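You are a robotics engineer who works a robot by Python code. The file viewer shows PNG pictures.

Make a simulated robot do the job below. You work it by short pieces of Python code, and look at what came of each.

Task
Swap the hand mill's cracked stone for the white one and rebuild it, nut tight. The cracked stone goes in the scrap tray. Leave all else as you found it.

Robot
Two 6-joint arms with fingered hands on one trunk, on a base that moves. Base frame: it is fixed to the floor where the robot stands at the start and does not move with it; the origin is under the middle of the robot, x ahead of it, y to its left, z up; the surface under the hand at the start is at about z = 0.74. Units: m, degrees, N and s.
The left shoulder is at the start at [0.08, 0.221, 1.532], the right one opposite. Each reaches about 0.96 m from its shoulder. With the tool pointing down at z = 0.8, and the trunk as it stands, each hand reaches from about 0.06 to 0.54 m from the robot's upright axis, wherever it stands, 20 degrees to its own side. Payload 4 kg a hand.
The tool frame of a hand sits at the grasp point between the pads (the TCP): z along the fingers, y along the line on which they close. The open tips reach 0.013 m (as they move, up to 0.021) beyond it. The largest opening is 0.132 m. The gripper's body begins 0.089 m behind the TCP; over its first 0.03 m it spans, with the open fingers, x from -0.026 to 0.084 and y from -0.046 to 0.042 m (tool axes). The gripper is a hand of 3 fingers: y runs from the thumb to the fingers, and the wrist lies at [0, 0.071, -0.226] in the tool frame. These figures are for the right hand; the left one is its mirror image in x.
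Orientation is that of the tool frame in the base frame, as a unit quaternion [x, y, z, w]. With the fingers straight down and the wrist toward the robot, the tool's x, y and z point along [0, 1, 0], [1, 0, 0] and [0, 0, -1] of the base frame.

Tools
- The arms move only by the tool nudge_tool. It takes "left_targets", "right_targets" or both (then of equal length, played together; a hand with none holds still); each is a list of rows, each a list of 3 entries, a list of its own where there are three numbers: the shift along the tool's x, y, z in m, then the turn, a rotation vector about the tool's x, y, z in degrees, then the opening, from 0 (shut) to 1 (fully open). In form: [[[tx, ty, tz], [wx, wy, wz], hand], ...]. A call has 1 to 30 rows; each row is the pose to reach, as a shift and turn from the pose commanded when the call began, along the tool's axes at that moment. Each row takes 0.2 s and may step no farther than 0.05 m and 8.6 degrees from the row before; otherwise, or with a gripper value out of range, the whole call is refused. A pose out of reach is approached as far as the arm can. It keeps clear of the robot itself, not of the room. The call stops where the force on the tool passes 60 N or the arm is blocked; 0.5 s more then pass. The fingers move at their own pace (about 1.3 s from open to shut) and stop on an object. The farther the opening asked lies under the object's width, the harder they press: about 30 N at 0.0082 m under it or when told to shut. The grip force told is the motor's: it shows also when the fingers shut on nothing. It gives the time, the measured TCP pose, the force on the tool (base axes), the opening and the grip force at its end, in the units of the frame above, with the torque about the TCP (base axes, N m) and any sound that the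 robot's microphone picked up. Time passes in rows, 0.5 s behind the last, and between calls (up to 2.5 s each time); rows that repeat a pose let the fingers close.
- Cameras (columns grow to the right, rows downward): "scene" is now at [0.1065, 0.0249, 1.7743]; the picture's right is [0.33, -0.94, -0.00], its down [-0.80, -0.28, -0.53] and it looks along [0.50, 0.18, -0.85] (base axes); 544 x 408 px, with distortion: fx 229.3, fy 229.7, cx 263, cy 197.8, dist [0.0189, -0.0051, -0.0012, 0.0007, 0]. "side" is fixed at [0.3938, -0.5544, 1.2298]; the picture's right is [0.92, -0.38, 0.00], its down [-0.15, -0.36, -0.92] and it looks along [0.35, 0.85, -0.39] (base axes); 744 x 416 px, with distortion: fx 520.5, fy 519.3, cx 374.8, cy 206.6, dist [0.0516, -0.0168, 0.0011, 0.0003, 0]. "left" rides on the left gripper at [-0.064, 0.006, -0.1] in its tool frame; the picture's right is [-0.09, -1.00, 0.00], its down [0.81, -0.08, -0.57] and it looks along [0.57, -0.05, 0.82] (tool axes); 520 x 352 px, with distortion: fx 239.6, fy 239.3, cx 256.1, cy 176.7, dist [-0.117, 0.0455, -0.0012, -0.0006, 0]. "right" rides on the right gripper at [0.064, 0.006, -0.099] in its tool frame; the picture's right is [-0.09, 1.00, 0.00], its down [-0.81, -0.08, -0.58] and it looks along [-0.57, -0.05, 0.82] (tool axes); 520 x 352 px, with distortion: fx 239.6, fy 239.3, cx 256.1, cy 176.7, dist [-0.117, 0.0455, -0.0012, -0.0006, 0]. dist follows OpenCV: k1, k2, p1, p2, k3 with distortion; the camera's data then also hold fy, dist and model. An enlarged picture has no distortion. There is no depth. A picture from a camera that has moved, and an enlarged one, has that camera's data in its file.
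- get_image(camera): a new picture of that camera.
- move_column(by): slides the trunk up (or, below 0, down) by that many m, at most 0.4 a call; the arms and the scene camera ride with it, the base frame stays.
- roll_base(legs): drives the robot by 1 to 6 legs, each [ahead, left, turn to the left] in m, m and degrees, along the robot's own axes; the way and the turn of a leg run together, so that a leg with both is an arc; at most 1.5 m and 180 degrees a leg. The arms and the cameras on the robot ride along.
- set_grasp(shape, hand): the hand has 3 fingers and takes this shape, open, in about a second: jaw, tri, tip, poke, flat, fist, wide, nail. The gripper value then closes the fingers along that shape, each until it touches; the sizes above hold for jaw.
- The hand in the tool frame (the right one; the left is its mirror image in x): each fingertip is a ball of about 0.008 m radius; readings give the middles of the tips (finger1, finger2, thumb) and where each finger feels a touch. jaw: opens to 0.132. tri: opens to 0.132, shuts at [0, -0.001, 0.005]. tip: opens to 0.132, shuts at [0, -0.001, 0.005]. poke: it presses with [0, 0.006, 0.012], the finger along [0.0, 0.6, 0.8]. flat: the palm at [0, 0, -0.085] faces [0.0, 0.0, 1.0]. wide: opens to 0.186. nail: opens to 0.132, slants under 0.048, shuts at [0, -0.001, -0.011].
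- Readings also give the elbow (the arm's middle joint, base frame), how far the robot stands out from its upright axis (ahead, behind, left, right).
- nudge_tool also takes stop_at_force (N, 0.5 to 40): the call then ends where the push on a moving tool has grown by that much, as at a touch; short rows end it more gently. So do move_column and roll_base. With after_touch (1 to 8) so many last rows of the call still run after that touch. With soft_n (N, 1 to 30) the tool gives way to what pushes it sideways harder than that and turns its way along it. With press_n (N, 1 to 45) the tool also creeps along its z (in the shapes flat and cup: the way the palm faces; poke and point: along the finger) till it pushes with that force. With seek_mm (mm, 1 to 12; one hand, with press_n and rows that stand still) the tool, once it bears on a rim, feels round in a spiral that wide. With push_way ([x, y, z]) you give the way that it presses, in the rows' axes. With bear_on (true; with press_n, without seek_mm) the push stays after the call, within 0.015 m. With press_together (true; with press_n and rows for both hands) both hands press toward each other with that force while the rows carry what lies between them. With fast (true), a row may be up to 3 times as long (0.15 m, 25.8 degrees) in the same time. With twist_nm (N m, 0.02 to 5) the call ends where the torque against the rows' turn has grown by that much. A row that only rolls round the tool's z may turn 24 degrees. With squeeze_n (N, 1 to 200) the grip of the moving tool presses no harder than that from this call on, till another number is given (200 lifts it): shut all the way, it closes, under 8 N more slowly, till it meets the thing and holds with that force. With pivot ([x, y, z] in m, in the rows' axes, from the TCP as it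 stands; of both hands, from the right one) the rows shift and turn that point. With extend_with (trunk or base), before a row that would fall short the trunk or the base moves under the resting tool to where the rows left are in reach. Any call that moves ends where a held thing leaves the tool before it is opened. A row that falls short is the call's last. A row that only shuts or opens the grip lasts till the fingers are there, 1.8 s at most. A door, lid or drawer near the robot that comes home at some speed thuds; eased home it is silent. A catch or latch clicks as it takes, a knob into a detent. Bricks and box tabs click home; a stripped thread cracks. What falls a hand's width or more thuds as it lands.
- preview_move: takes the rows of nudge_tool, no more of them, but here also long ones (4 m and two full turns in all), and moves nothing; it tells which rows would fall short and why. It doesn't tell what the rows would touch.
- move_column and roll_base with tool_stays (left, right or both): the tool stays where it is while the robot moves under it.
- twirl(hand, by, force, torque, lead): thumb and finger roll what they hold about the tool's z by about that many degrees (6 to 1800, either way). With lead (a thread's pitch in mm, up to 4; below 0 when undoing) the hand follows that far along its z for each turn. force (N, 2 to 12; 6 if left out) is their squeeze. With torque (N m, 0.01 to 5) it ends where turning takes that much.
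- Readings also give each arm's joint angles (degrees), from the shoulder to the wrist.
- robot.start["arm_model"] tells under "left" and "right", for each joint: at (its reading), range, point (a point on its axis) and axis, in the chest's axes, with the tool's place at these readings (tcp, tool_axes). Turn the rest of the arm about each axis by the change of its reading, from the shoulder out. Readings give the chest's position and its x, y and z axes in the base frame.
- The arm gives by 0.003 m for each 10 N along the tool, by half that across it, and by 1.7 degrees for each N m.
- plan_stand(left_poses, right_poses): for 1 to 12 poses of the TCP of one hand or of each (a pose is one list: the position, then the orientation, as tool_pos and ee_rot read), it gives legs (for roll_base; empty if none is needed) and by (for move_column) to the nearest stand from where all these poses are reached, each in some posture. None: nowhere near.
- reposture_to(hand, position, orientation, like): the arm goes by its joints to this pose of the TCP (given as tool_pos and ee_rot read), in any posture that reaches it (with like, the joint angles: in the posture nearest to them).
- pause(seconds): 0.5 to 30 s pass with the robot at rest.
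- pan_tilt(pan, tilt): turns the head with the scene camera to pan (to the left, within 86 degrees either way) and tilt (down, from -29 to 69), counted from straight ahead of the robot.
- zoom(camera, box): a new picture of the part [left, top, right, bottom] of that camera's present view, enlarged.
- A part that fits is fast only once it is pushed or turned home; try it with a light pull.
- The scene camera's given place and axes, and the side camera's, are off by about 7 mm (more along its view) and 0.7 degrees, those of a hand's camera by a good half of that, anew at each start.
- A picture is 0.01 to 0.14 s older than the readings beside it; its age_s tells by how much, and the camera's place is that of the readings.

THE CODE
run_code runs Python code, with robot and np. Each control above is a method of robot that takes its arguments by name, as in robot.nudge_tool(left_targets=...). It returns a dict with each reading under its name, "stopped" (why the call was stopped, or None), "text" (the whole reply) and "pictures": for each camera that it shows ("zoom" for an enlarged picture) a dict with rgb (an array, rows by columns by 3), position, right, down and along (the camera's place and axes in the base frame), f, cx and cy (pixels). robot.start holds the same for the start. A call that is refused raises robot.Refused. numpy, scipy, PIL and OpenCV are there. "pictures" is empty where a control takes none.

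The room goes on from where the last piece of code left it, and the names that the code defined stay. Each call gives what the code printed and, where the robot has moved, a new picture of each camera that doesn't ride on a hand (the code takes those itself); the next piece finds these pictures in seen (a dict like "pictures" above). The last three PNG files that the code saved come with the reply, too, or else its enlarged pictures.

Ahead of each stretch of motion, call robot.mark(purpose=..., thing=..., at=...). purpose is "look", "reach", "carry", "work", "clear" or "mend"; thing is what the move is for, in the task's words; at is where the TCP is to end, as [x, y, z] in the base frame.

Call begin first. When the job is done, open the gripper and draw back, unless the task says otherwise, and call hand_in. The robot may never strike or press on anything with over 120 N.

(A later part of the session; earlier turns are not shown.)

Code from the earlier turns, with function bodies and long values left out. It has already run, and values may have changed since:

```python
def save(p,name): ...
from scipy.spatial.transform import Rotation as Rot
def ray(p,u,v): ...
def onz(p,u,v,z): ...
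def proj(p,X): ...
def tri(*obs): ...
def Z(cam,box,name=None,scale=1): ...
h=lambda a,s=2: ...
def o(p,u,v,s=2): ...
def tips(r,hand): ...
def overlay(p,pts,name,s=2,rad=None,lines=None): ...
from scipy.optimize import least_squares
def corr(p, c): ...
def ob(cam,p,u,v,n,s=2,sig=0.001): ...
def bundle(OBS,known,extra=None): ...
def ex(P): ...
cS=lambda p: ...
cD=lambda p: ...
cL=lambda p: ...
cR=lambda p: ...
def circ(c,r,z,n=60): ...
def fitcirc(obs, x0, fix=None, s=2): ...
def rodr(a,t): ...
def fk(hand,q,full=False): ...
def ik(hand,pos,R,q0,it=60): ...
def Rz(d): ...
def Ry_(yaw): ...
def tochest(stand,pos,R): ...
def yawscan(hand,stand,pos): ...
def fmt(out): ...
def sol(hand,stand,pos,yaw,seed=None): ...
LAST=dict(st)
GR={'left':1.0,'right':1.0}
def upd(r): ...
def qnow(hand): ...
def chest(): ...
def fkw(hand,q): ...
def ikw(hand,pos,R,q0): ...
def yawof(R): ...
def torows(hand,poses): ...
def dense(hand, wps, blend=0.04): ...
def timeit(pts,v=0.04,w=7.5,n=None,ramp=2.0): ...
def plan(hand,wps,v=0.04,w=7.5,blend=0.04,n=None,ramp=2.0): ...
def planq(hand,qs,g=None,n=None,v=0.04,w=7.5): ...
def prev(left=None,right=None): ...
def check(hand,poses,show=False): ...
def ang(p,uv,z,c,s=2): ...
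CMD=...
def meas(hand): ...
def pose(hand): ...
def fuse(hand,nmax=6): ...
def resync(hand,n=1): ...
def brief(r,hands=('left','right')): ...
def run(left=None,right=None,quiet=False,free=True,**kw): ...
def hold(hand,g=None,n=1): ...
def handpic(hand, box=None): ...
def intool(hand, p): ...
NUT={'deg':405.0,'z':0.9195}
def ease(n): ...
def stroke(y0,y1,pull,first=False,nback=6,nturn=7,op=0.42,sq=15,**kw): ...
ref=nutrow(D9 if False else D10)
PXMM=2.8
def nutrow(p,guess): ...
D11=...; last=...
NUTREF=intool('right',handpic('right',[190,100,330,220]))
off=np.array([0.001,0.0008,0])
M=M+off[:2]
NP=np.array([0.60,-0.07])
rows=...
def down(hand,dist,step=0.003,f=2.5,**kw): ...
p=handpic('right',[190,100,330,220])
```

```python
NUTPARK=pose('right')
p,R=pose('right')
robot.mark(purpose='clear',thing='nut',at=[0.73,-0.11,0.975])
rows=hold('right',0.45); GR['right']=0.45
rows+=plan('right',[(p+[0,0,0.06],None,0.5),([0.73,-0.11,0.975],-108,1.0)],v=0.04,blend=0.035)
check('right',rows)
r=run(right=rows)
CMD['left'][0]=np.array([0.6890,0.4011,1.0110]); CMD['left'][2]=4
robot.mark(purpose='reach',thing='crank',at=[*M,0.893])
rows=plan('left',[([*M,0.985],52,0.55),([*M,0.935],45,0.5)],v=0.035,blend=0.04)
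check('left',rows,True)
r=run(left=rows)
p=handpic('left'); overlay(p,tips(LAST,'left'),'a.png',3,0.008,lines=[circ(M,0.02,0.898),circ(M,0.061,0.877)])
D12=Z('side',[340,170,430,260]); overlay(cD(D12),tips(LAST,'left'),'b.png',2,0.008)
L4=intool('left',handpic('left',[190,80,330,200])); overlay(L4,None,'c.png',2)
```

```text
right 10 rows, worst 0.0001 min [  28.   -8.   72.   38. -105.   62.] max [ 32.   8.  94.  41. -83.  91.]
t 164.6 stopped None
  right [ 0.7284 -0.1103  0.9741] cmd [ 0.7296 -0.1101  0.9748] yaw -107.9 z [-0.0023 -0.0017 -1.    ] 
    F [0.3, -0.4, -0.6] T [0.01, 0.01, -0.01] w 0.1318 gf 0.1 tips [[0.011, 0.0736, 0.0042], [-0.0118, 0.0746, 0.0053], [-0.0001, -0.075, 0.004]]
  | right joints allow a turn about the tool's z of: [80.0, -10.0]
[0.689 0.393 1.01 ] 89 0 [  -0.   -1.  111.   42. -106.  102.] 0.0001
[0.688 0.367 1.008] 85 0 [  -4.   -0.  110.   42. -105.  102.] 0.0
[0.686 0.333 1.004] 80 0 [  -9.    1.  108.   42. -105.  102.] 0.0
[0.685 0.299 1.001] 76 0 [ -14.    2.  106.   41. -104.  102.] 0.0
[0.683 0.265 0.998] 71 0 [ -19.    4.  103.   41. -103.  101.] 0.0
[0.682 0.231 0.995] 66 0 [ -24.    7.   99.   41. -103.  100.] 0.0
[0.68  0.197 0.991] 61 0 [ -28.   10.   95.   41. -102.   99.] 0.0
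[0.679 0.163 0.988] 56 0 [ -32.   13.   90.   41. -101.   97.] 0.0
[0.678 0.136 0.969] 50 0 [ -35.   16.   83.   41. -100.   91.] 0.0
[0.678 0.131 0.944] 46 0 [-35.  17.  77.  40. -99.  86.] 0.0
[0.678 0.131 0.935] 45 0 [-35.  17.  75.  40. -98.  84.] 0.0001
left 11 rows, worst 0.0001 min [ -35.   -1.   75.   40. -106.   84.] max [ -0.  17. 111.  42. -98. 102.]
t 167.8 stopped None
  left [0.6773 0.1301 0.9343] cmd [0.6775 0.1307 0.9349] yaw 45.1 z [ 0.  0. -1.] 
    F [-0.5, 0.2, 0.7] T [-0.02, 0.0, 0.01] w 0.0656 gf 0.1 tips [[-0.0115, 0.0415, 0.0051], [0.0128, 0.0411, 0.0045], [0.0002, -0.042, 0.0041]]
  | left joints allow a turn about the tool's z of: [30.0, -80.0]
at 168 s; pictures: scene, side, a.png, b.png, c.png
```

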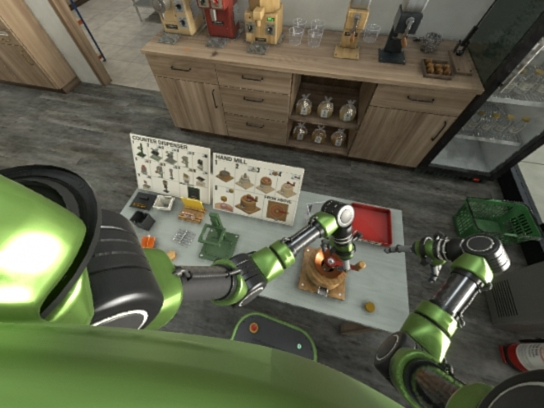

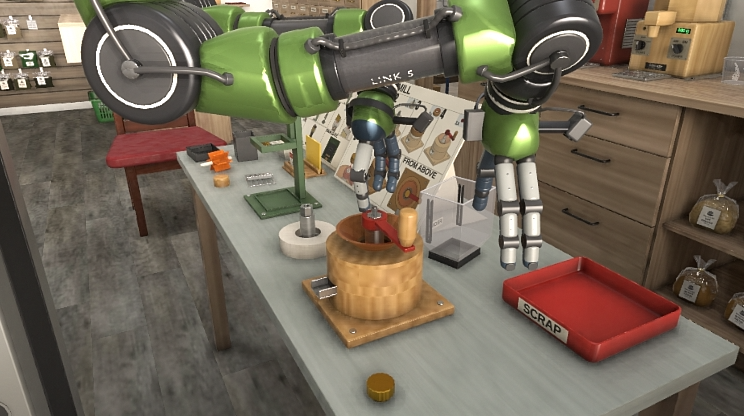

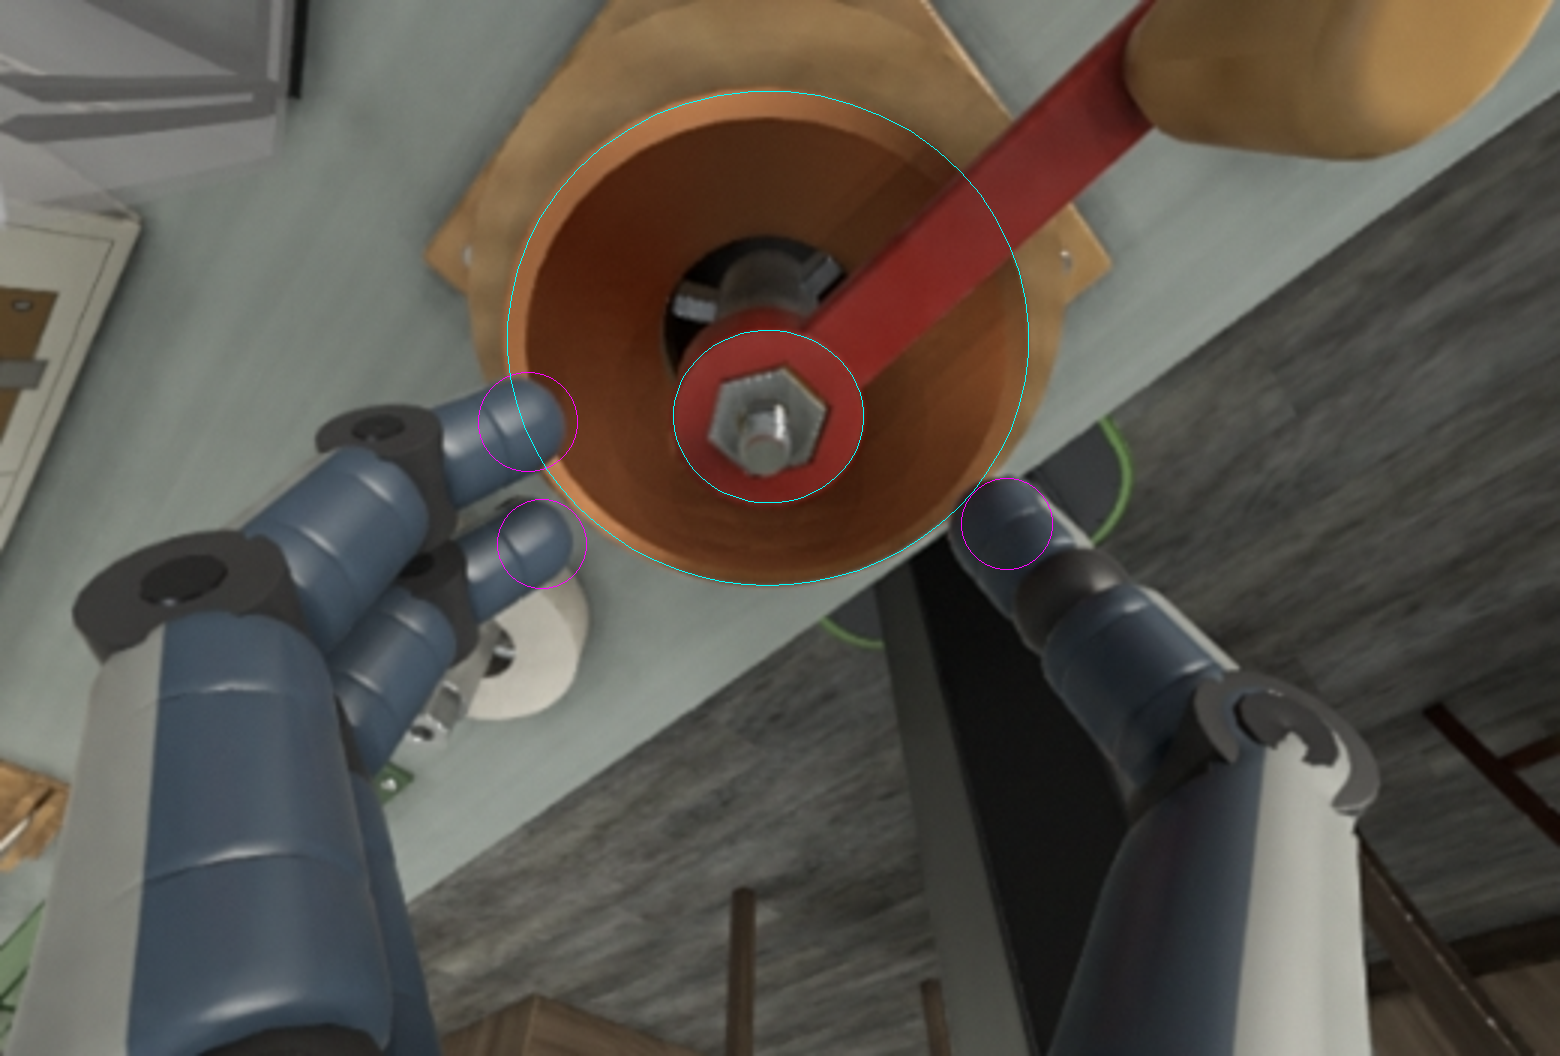

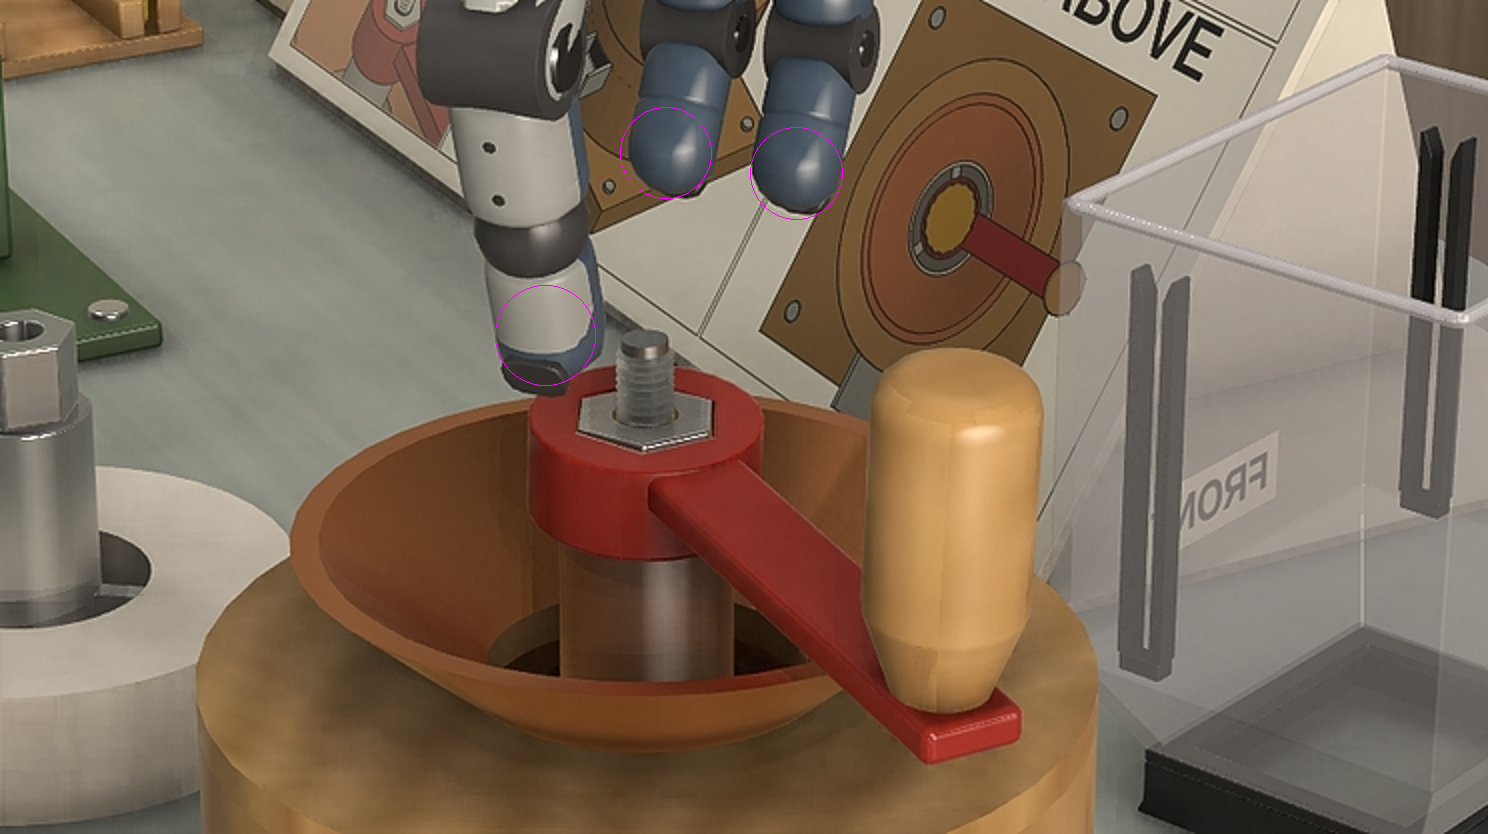

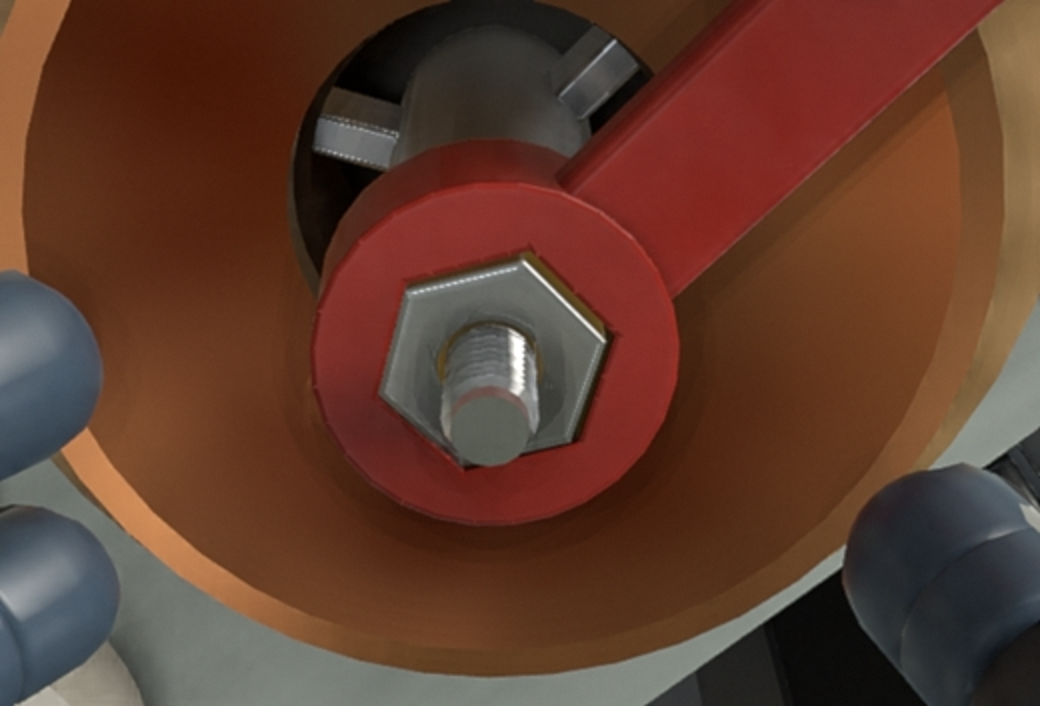

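```python
def tool_xy(pt,uvs,depth,s=2): return np.array([onz(pt,h(u,s),h(v,s),depth) for u,v in uvs])
hx=tool_xy(L4,[(525,254),(607,337),(573,441),(462,467),(380,395),(405,290)],0.9349-0.899)
c=hx.mean(0); print(c,np.linalg.norm(hx-c,axis=1)); pC,RC=pose('left')
HW=(RC@(hx-c).T).T; print('hex angles',np.degrees(np.arctan2(HW[:,1],HW[:,0])))
ML=(pC+RC@c)[:2]; print('hub in left cmd frame',ML)
print('spindle top',tri(o(cD(D12),645,338),o(p,764,453,3)))
ML=(ML+M)/2
g=np.array([*ML,0.895])
r=run(left=plan('left',[(g,30,0.42)],v=0.015,w=5)+[(g,Ry_(30),0.42)]+[(g,Ry_(30),0.0)]*3,free=False,squeeze_n=25)
L5=intool('left',handpic('left',[170,80,350,220])); overlay(L5,None,'c.png',2)
D13=Z('side',[340,170,430,260],'b.png',2)
```

```text
[0.0007 0.0011 0.0359] [0.0134 0.013  0.0131 0.0132 0.0129 0.0129]
hex angles [ -54.4665 -113.5986 -174.8885  125.2598   66.0551    6.198 ]
hub in left cmd frame [0.6778 0.1319]
spindle top (array([0.6781, 0.1316, 0.912 ]), [0.0004, 0.0004])
t 171.5 stopped None
  left [0.6787 0.1324 0.8946] cmd [0.6777 0.1314 0.895 ] yaw 29.9 z [-0.0025  0.0037 -1.    ] 
    F [0.5, -1.0, -0.6] T [0.01, -0.02, 0.01] w 0.0317 gf 19.7 tips [[-0.0121, 0.0216, 0.0054], [0.0119, 0.0212, 0.005], [0.0, -0.0258, 0.003]]
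  | left_mean force: [0.24, -0.01, -0.13]
  | left_touch: [[-0.0101, 0.017, 0.0048], [0.0112, 0.0144, 0.0045], [0.0011, -0.0194, 0.0027]]
  | right_mean force: [-0.11, 0.02, 0.04]
  | left joints allow a turn about the tool's z of: [40.0, -100.0]
at 171 s; pictures: scene, side, c.png, b.png
```

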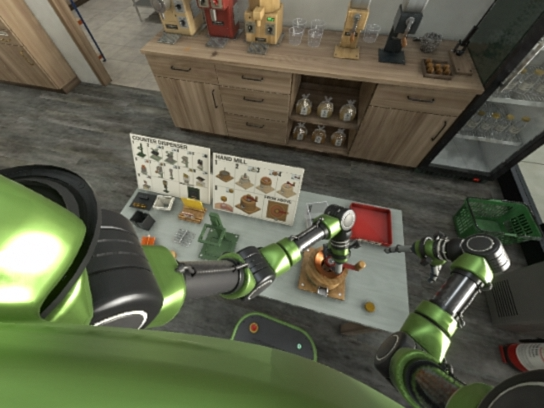

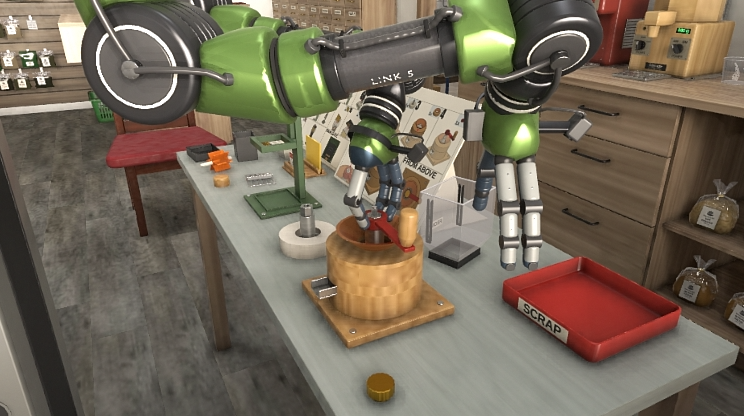

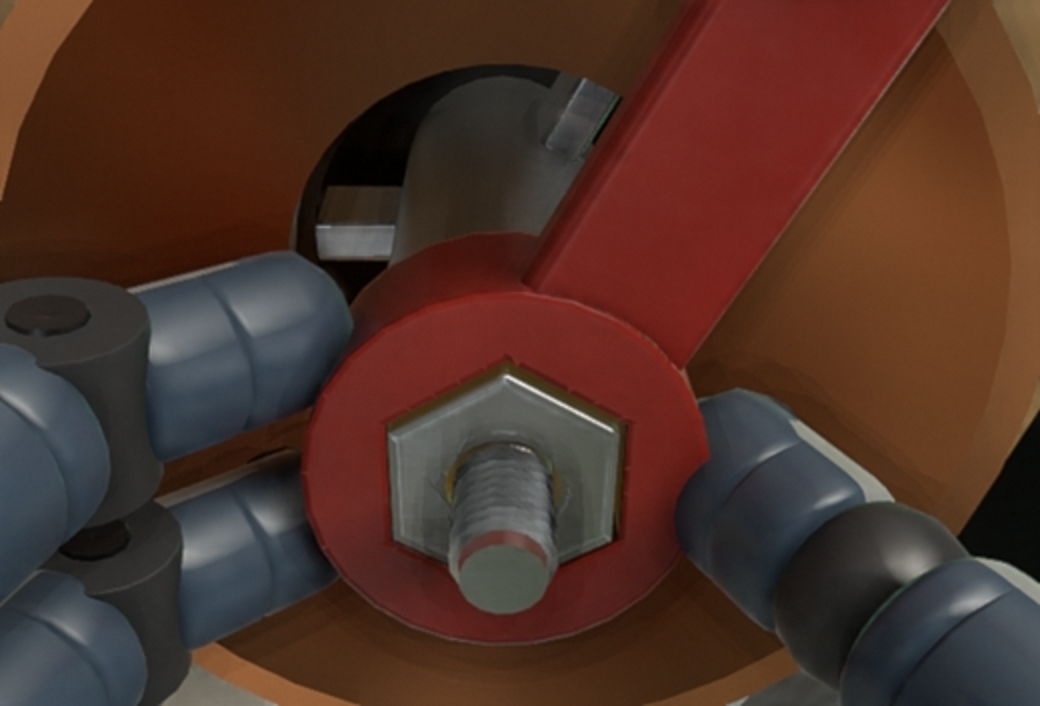

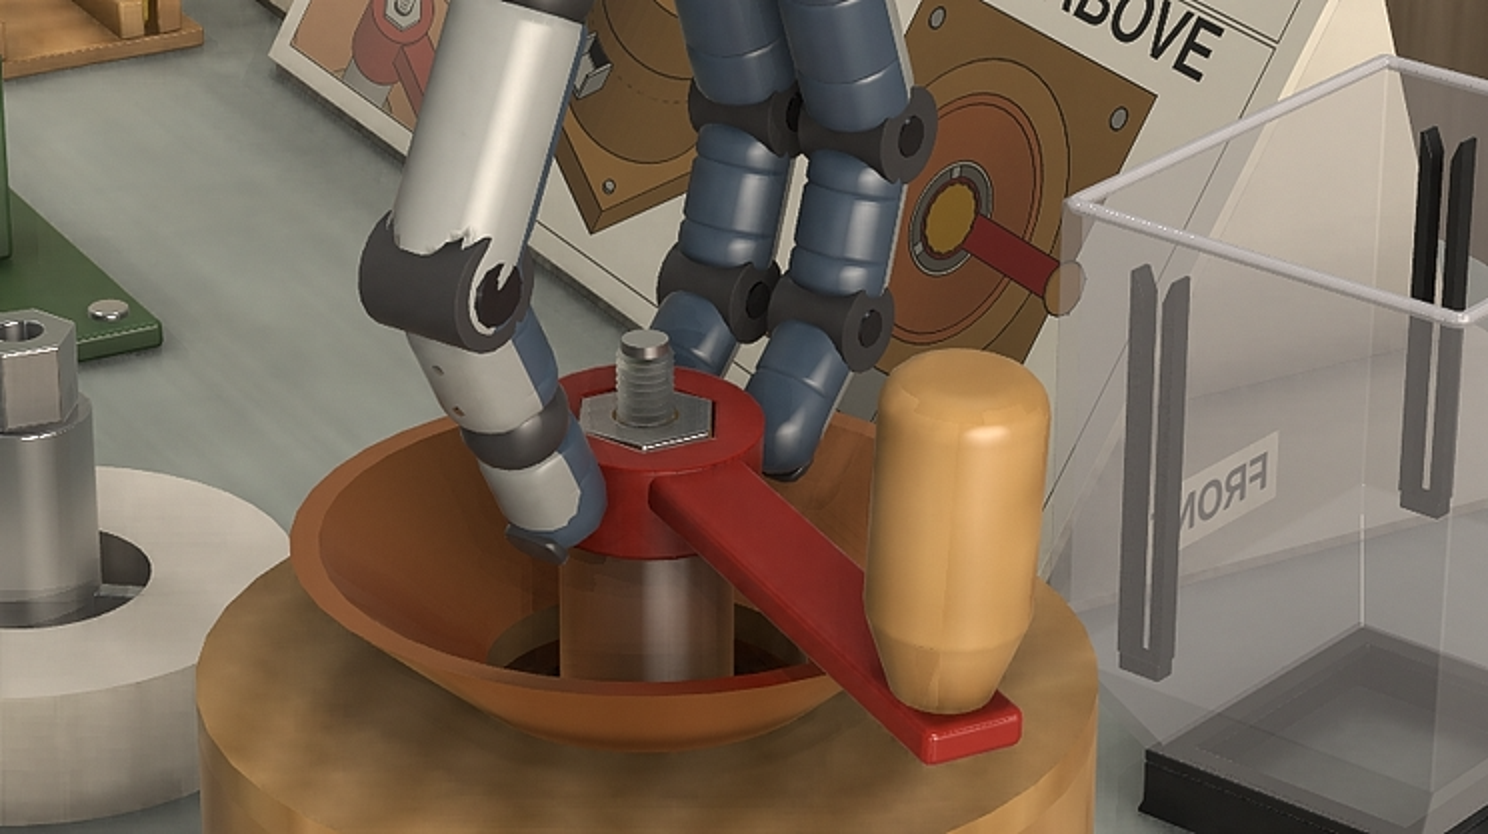

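```python
CRANK0=pose('left')
robot.mark(purpose='carry',thing='crank: lift it off and hold it aside',at=[0.60,0.66,1.15])
p,R=pose('left')
rows=[(p+[0,0,d],R,0.0) for d in (0.003,0.008,0.014,0.021,0.03,0.04)]
r=run(left=rows,stop_at_force=10)
L6=intool('left',handpic('left',[170,80,350,220])); overlay(L6,None,'c.png',2)
D14=Z('side',[340,170,430,260],'b.png',2)
```

```text
t 173.6 stopped None
  left [0.6793 0.1322 0.9343] cmd [0.678  0.1316 0.9349] yaw 30.2 z [ 0.0007 -0.0027 -1.    ] 
    F [-0.1, 0.1, -1.0] T [0.08, 0.01, -0.01] w 0.0314 gf 24.7 tips [[-0.0121, 0.0216, 0.0054], [0.0123, 0.0198, 0.0045], [-0.0003, -0.0243, 0.0031]]
  | left_touch: [[-0.0091, 0.0172, 0.0051], [0.0113, 0.0153, 0.0052], [0.0008, -0.0196, 0.0027]]
  | left joints allow a turn about the tool's z of: [20.0, -100.0]
at 174 s; pictures: scene, side, c.png, b.png
```

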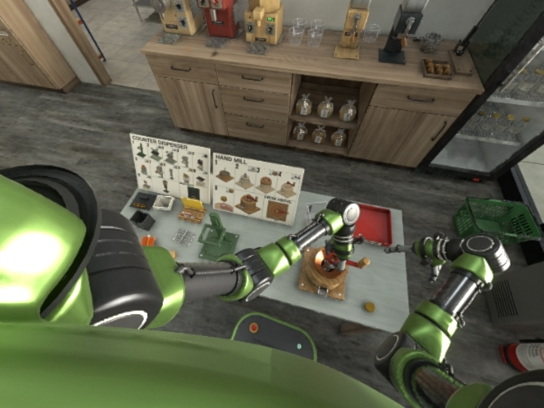

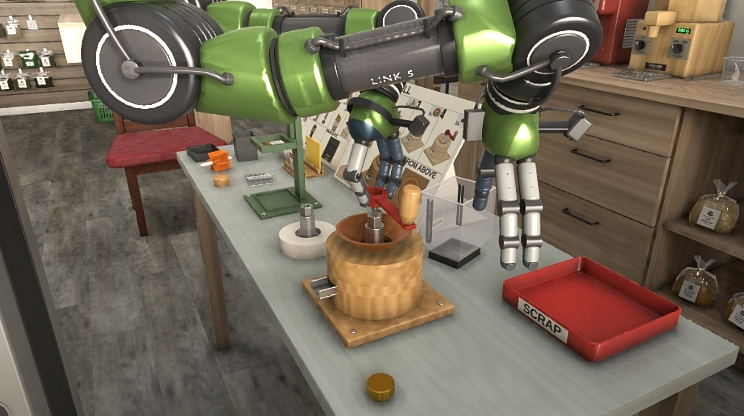

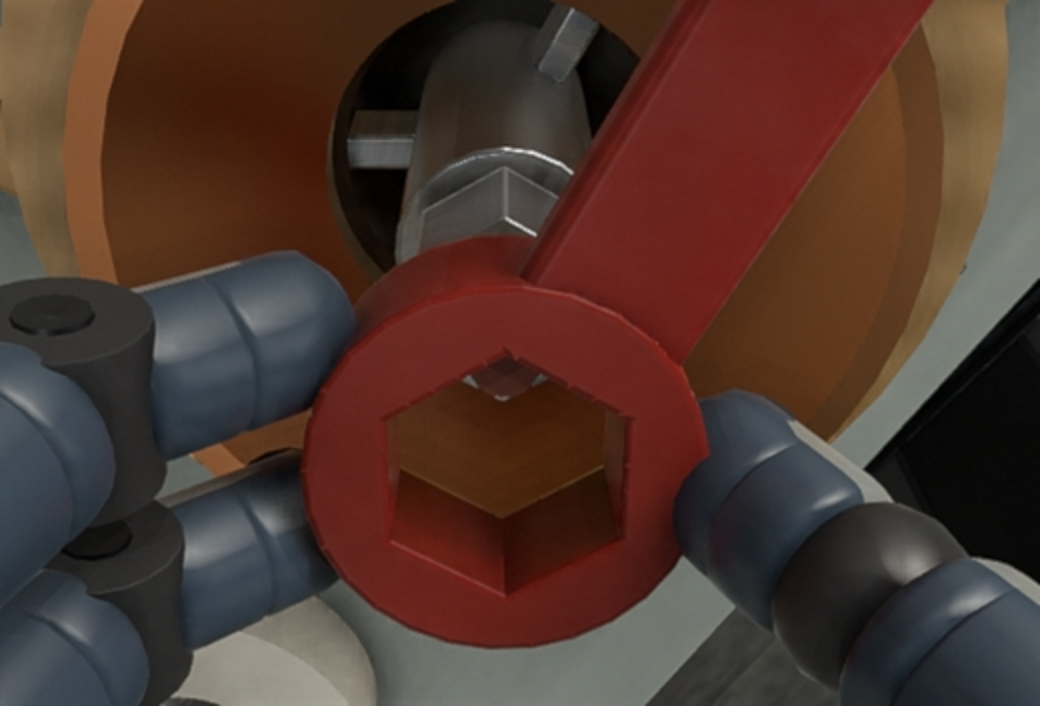

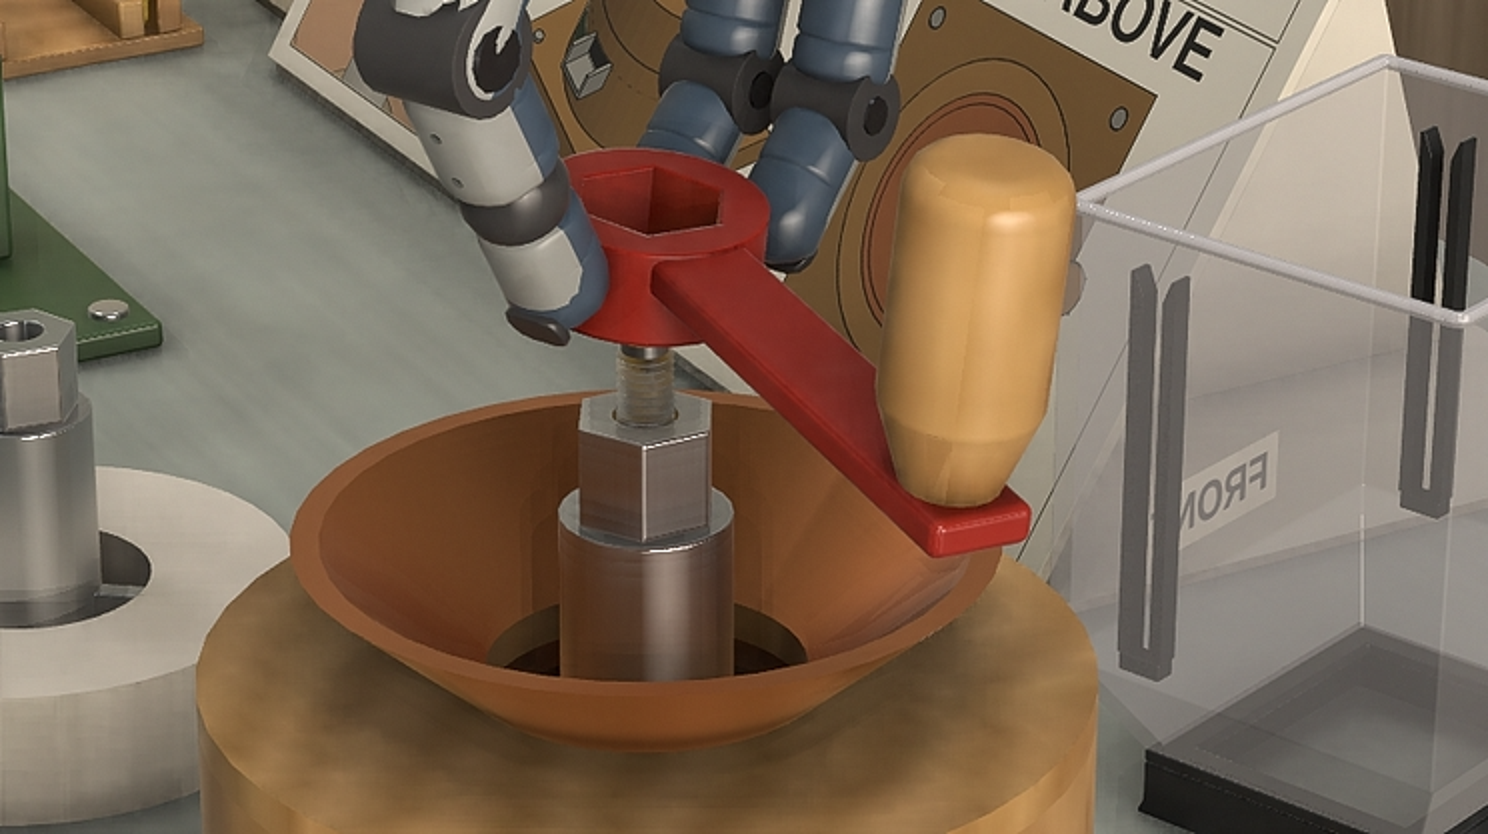

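```python
L7=intool('left',handpic('left',[170,80,350,220])); overlay(L7,None,'c.png',2)
print(np.abs(L7['rgb'].astype(int)-L6['rgb']).mean())
# rigid model of the crank from the seated pose (L5 / D13), then fit its pose in L6 / D14
pC,RC=CRANK0
def crankfit(obs,x0=None):
    def res(x):
        Rm=Rot.from_rotvec(x[3:]).as_matrix(); r=[]
        for p,X,uv in obs: r+=list(proj(p,x[:3]+Rm@X)[0]-[h(uv[0]),h(uv[1])])
        return r
    so=least_squares(res,x0,x_scale=0.01); return so.x,np.abs(so.fun).max()
a0=5.5
def hexv(r,z,a0=a0): return [np.array([r*np.cos(np.radians(a0+60*k)),r*np.sin(np.radians(a0+60*k)),z]) for k in range(6)]
hx=tool_xy(L5,[(508,358),(628,422),(623,541),(385,425),(390,543)],-0.003); print(hx)
ce=[onz(cD(D13),h(u),h(v),0.896) for u,v in [(932,735),(1025,712)]]; print(ce,[np.hypot(*(c_[:2]-M)) for c_ in ce])
kt=np.array([0.686,0.0294,0.9449])
for X,uv in [(np.r_[M,0.898],(652,200)),(ce[0],(934,529)),(ce[1],(1029,505)),(kt+[0.001,0.001,0],(990,163))]:
    pr=(proj(cD(D14),X+[0,0,0.04])[0]+0.5)*2-0.5; pr0=(proj(cD(D14),X)[0]+0.5)*2-0.5; print(pr0,pr,uv)
```

```text
0.8578321348151376
[[-0.0132 -0.0008 -0.003 ]
 [-0.0073 -0.0131 -0.003 ]
 [ 0.0071 -0.0149 -0.003 ]
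 [-0.0048  0.0104 -0.003 ]
 [ 0.0096  0.0093 -0.003 ]]
[array([0.6732, 0.0113, 0.896 ]), array([0.6892, 0.0123, 0.896 ])] [np.float64(0.11970768883372908), np.float64(0.11916973570791796)]
[646.8002 416.9117] [645.1342 197.9794] (652, 200)
[932. 735.] [936.5111 491.2886] (934, 529)
[1025.  712.] [1031.5433  470.0351] (1029, 505)
[964.2551 371.8177] [969.4786 120.5867] (990, 163)
at 174 s; pictures: c.png
```

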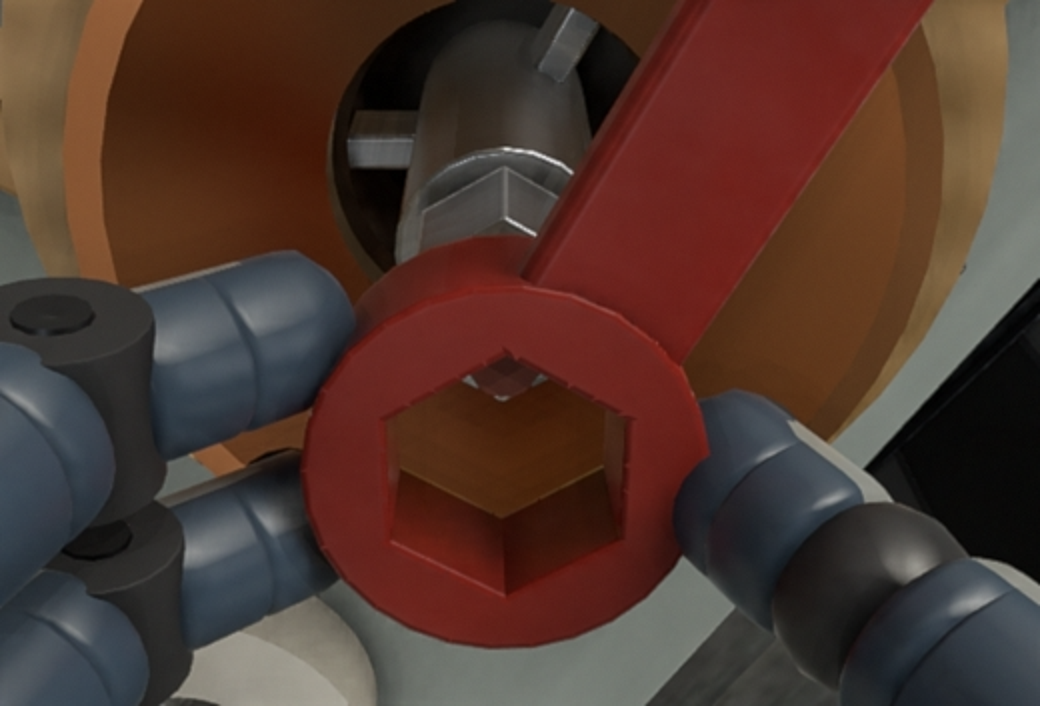

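```python
for pos,y in [([0.54,0.72,1.06],150),([0.54,0.72,1.06],140),([0.52,0.70,1.06],150),([0.56,0.74,1.05],140)]:
    print(pos,y,ikw('left',pos,Ry_(y),[50,0,115,40,-105,110]))
rows=plan('left',[([0.672,0.17,0.975],48),([0.60,0.45,1.06],110),([0.54,0.73,1.06],146)],v=0.04,w=7,blend=[0.03,0.12])
check('left',rows,True); prev(left=rows)
```

```text
[0.54, 0.72, 1.06] 150 (array([  61.6705,   -3.3756,  121.7575,   44.0419, -112.5919,  107.9303]), np.float64(0.00014163776866002507))
[0.54, 0.72, 1.06] 140 (array([  61.4502,   -1.5224,  119.821 ,   45.7548, -115.    ,  101.1213]), np.float64(0.02344531351287828))
[0.52, 0.7, 1.06] 150 (array([  63.1747,   -7.4561,  125.8672,   44.3563, -113.5385,  106.9209]), np.float64(2.88639743710507e-07))
[0.56, 0.74, 1.05] 140 (array([  60.1737,    1.8834,  114.1562,   44.7545, -115.    ,  100.2148]), np.float64(0.007908810046799483))
[0.677 0.135 0.939] 32 0 [ -35.   20.   72.   38. -106.   73.] 0.0001
[0.676 0.146 0.95 ] 37 0 [ -34.   17.   78.   39. -106.   78.] 0.0
[0.673 0.16  0.965] 43 0 [ -32.   14.   84.   40. -106.   85.] 0.0
[0.669 0.181 0.978] 50 0 [ -30.   11.   91.   41. -105.   90.] 0.0
[0.662 0.21  0.987] 57 0 [ -27.    7.   98.   42. -105.   95.] 0.0
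[0.654 0.241 0.996] 64 0 [ -24.    3.  104.   42. -105.   99.] 0.0
[0.646 0.271 1.006] 70 0 [ -20.   -1.  110.   42. -104.  103.] 0.0
[0.638 0.301 1.015] 77 0 [ -16.   -4.  115.   42. -104.  106.] 0.0
[0.63  0.332 1.024] 84 0 [ -11.   -7.  120.   41. -104.  108.] 0.0
[0.623 0.362 1.033] 91 0 [  -6.  -10.  124.   41. -104.  110.] 0.0
[0.614 0.395 1.041] 97 0 [   1.  -13.  128.   41. -105.  111.] 0.0
[0.606 0.43  1.048] 104 0 [   8.  -14.  130.   42. -106.  111.] 0.0
[0.597 0.467 1.054] 110 0 [  16.  -16.  132.   42. -108.  111.] 0.0
[0.589 0.505 1.058] 116 0 [  24.  -16.  133.   43. -110.  110.] 0.0
[0.58  0.542 1.06 ] 122 0 [  33.  -15.  133.   44. -112.  108.] 0.0
[0.572 0.58  1.06 ] 127 0 [  40.  -13.  131.   44. -114.  106.] 0.0
[0.564 0.617 1.06 ] 132 0 [  47.  -11.  129.   45. -115.  105.] 0.0
[0.556 0.655 1.06 ] 136 0 [  53.   -8.  127.   45. -116.  105.] 0.0
[0.548 0.692 1.06 ] 141 0 [  58.   -5.  124.   45. -116.  104.] 0.0
[0.542 0.721 1.06 ] 145 0 [  62.   -2.  121.   45. -116.  104.] 0.0
[0.54 0.73 1.06] 146 0 [  63.   -2.  120.   45. -116.  105.] 0.0001
left 21 rows, worst 0.0001 min [ -35.  -16.   72.   38. -116.   73.] max [  63.   20.  133.   45. -104.  111.]
left hand would fall short: row 19 (row 19: joint 5 at its end (1 is at the shoulder); short by 0.03 m and 3.0 degrees; the last pose is in reach with the trunk moved by 0.05 m; with extend_with the robot looks for a place from which the rows are in reach)
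left fingertips at the last pose, as now bent (base frame): [[0.529, 0.752, 1.055], [0.517, 0.731, 1.055], [0.561, 0.716, 1.057]]
at 174 s; pictures: scene, side
```

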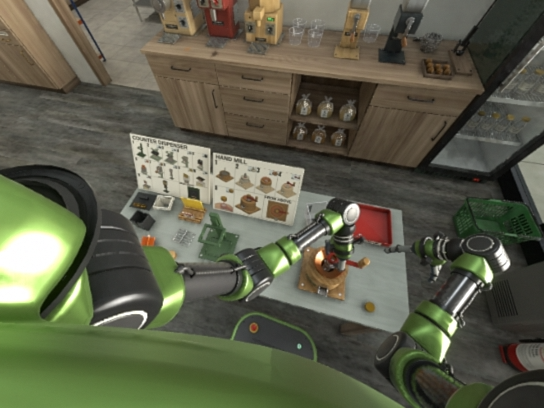

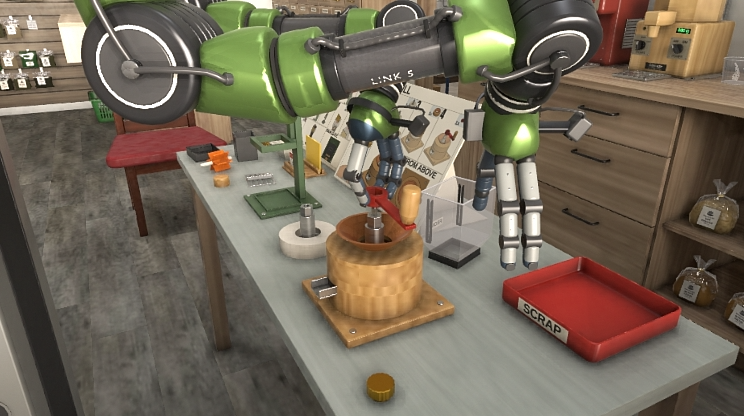

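```python
rows=plan('left',[([0.672,0.17,0.975],48),([0.60,0.45,1.05],112),([0.54,0.73,1.05],160)],v=0.04,w=7,blend=[0.03,0.12])
assert check('left',rows)<1e-3
robot.mark(purpose='carry',thing='crank: hold it aside',at=[0.54,0.73,1.05])
r=run(left=rows,squeeze_n=35)
L8=intool('left',handpic('left',[170,80,350,220])); overlay(L8,None,'c.png',2)
LF0=handpic('left'); overlay(LF0,None,'b.png',2)
```

```text
left 21 rows, worst 0.0001 min [ -35.  -17.   73.   38. -108.   73.] max [  63.   19.  132.   42. -103.  113.]
t 178.4 stopped None
  left [0.5408 0.7305 1.0503] cmd [0.5401 0.7301 1.0501] yaw 160.0 z [-0.0021 -0.0039 -1.    ] 
    F [0.0, 0.0, -0.4] T [-0.07, 0.03, 0.0] w 0.0313 gf 30.2 tips [[-0.0121, 0.0212, 0.005], [0.0123, 0.0198, 0.0045], [-0.0003, -0.0243, 0.0031]]
  | left_touch: [[-0.0089, 0.0166, 0.0054], [0.0108, 0.0149, 0.0051], [0.0017, -0.0206, 0.0032]]
  | left joints allow a turn about the tool's z of: [10.0, -60.0]
at 178 s; pictures: scene, side, c.png, b.png
```

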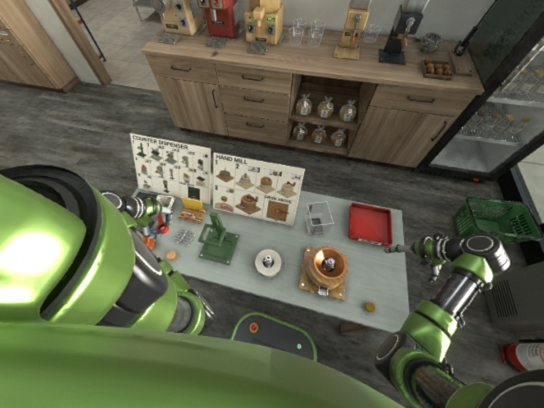

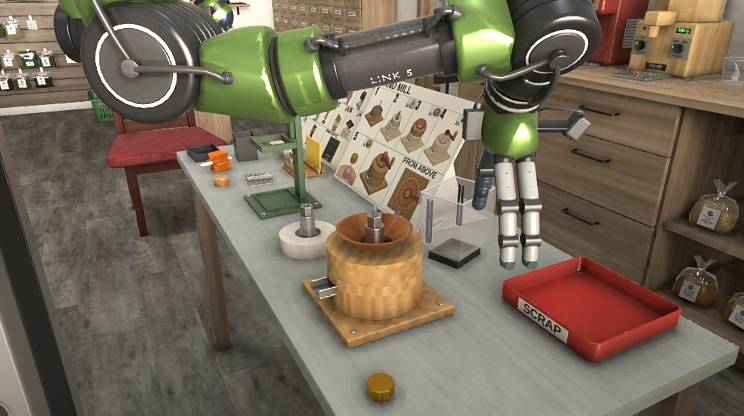

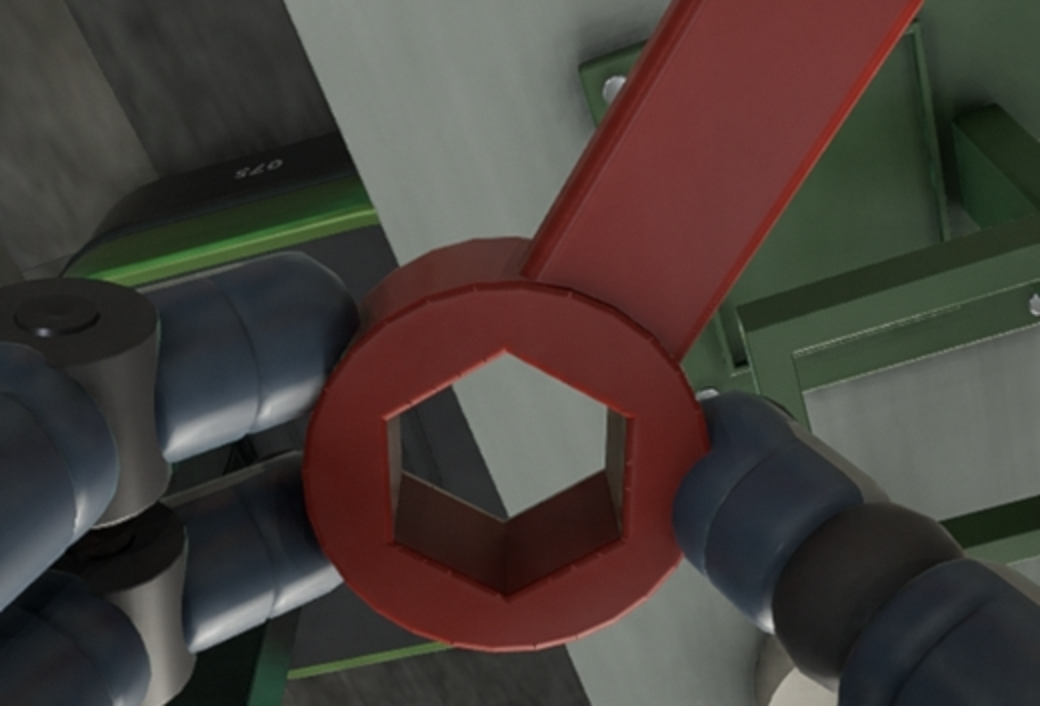

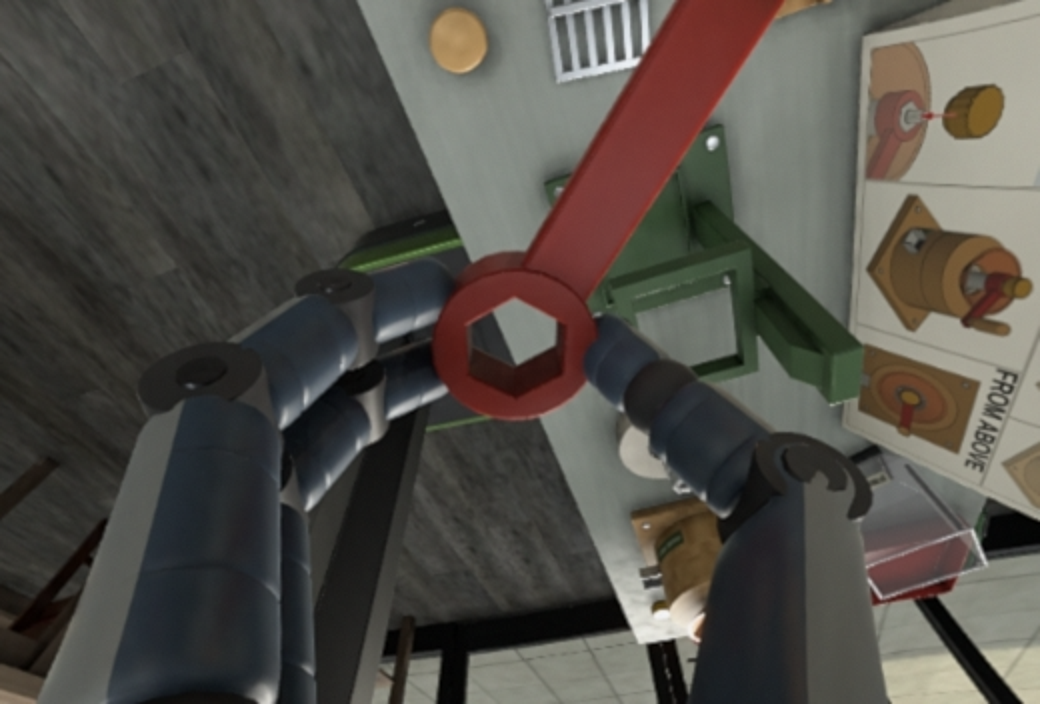

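```python
def armedge(p):
    a=p['rgb'].astype(float); out=[]
    for row in (2,60):
        red=(a[row,:,0]-a[row,:,1])/(a[row].sum(1)+1); idx=np.where(red[250:500]>0.18)[0]+250; out+= [idx[0],idx[-1]]
    return out
print(armedge(L5),armedge(L6),armedge(L8))
robot.mark(purpose='reach',thing='hopper lid',at=[*M,0.875])
rows=plan('right',[([*M,0.965],-105),([*M,0.895],-105)],v=0.04,blend=0.04)
check('right',rows)
r=run(right=rows)
p=handpic('right'); overlay(p,tips(LAST,'right'),'a.png',3,0.008,lines=[circ(M,0.061,0.877)])
L9=intool('left',handpic('left',[170,80,350,220])); print(armedge(L9),LAST['left_fingertips'])
D15=Z('side',[310,150,450,290]); overlay(cD(D15),tips(LAST,'right'),'b.png',2,0.008)
```

```text
[np.int64(250), np.int64(488), np.int64(303), np.int64(492)] [np.int64(288), np.int64(465), np.int64(295), np.int64(463)] [np.int64(337), np.int64(459), np.int64(302), np.int64(420)]
right 10 rows, worst 0.0002 min [  -7.   -7.   96.   37. -105.   92.] max [ 27.   7. 108.  41. -77. 112.]
t 181.0 stopped None
  right [0.6772 0.1309 0.8949] cmd [0.6775 0.1309 0.895 ] yaw -104.7 z [ 0.0005  0.004  -1.    ] 
    F [-0.1, 0.9, 0.4] T [0.03, -0.03, 0.0] w 0.1318 gf 0.0 tips [[0.011, 0.0736, 0.0042], [-0.0118, 0.0746, 0.0053], [-0.0001, -0.075, 0.004]]
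  | left_touch: [[-0.0082, 0.0174, 0.0046], [0.0104, 0.0152, 0.0047], [0.0011, -0.0201, 0.0027]]
  | right joints allow a turn about the tool's z of: [50.0, -60.0]
[np.int64(338), np.int64(460), np.int64(303), np.int64(422)] [[-0.0121, 0.0212, 0.005], [0.0123, 0.0198, 0.0045], [-0.0003, -0.0243, 0.0031]]
at 181 s; pictures: scene, side, a.png, b.png
```

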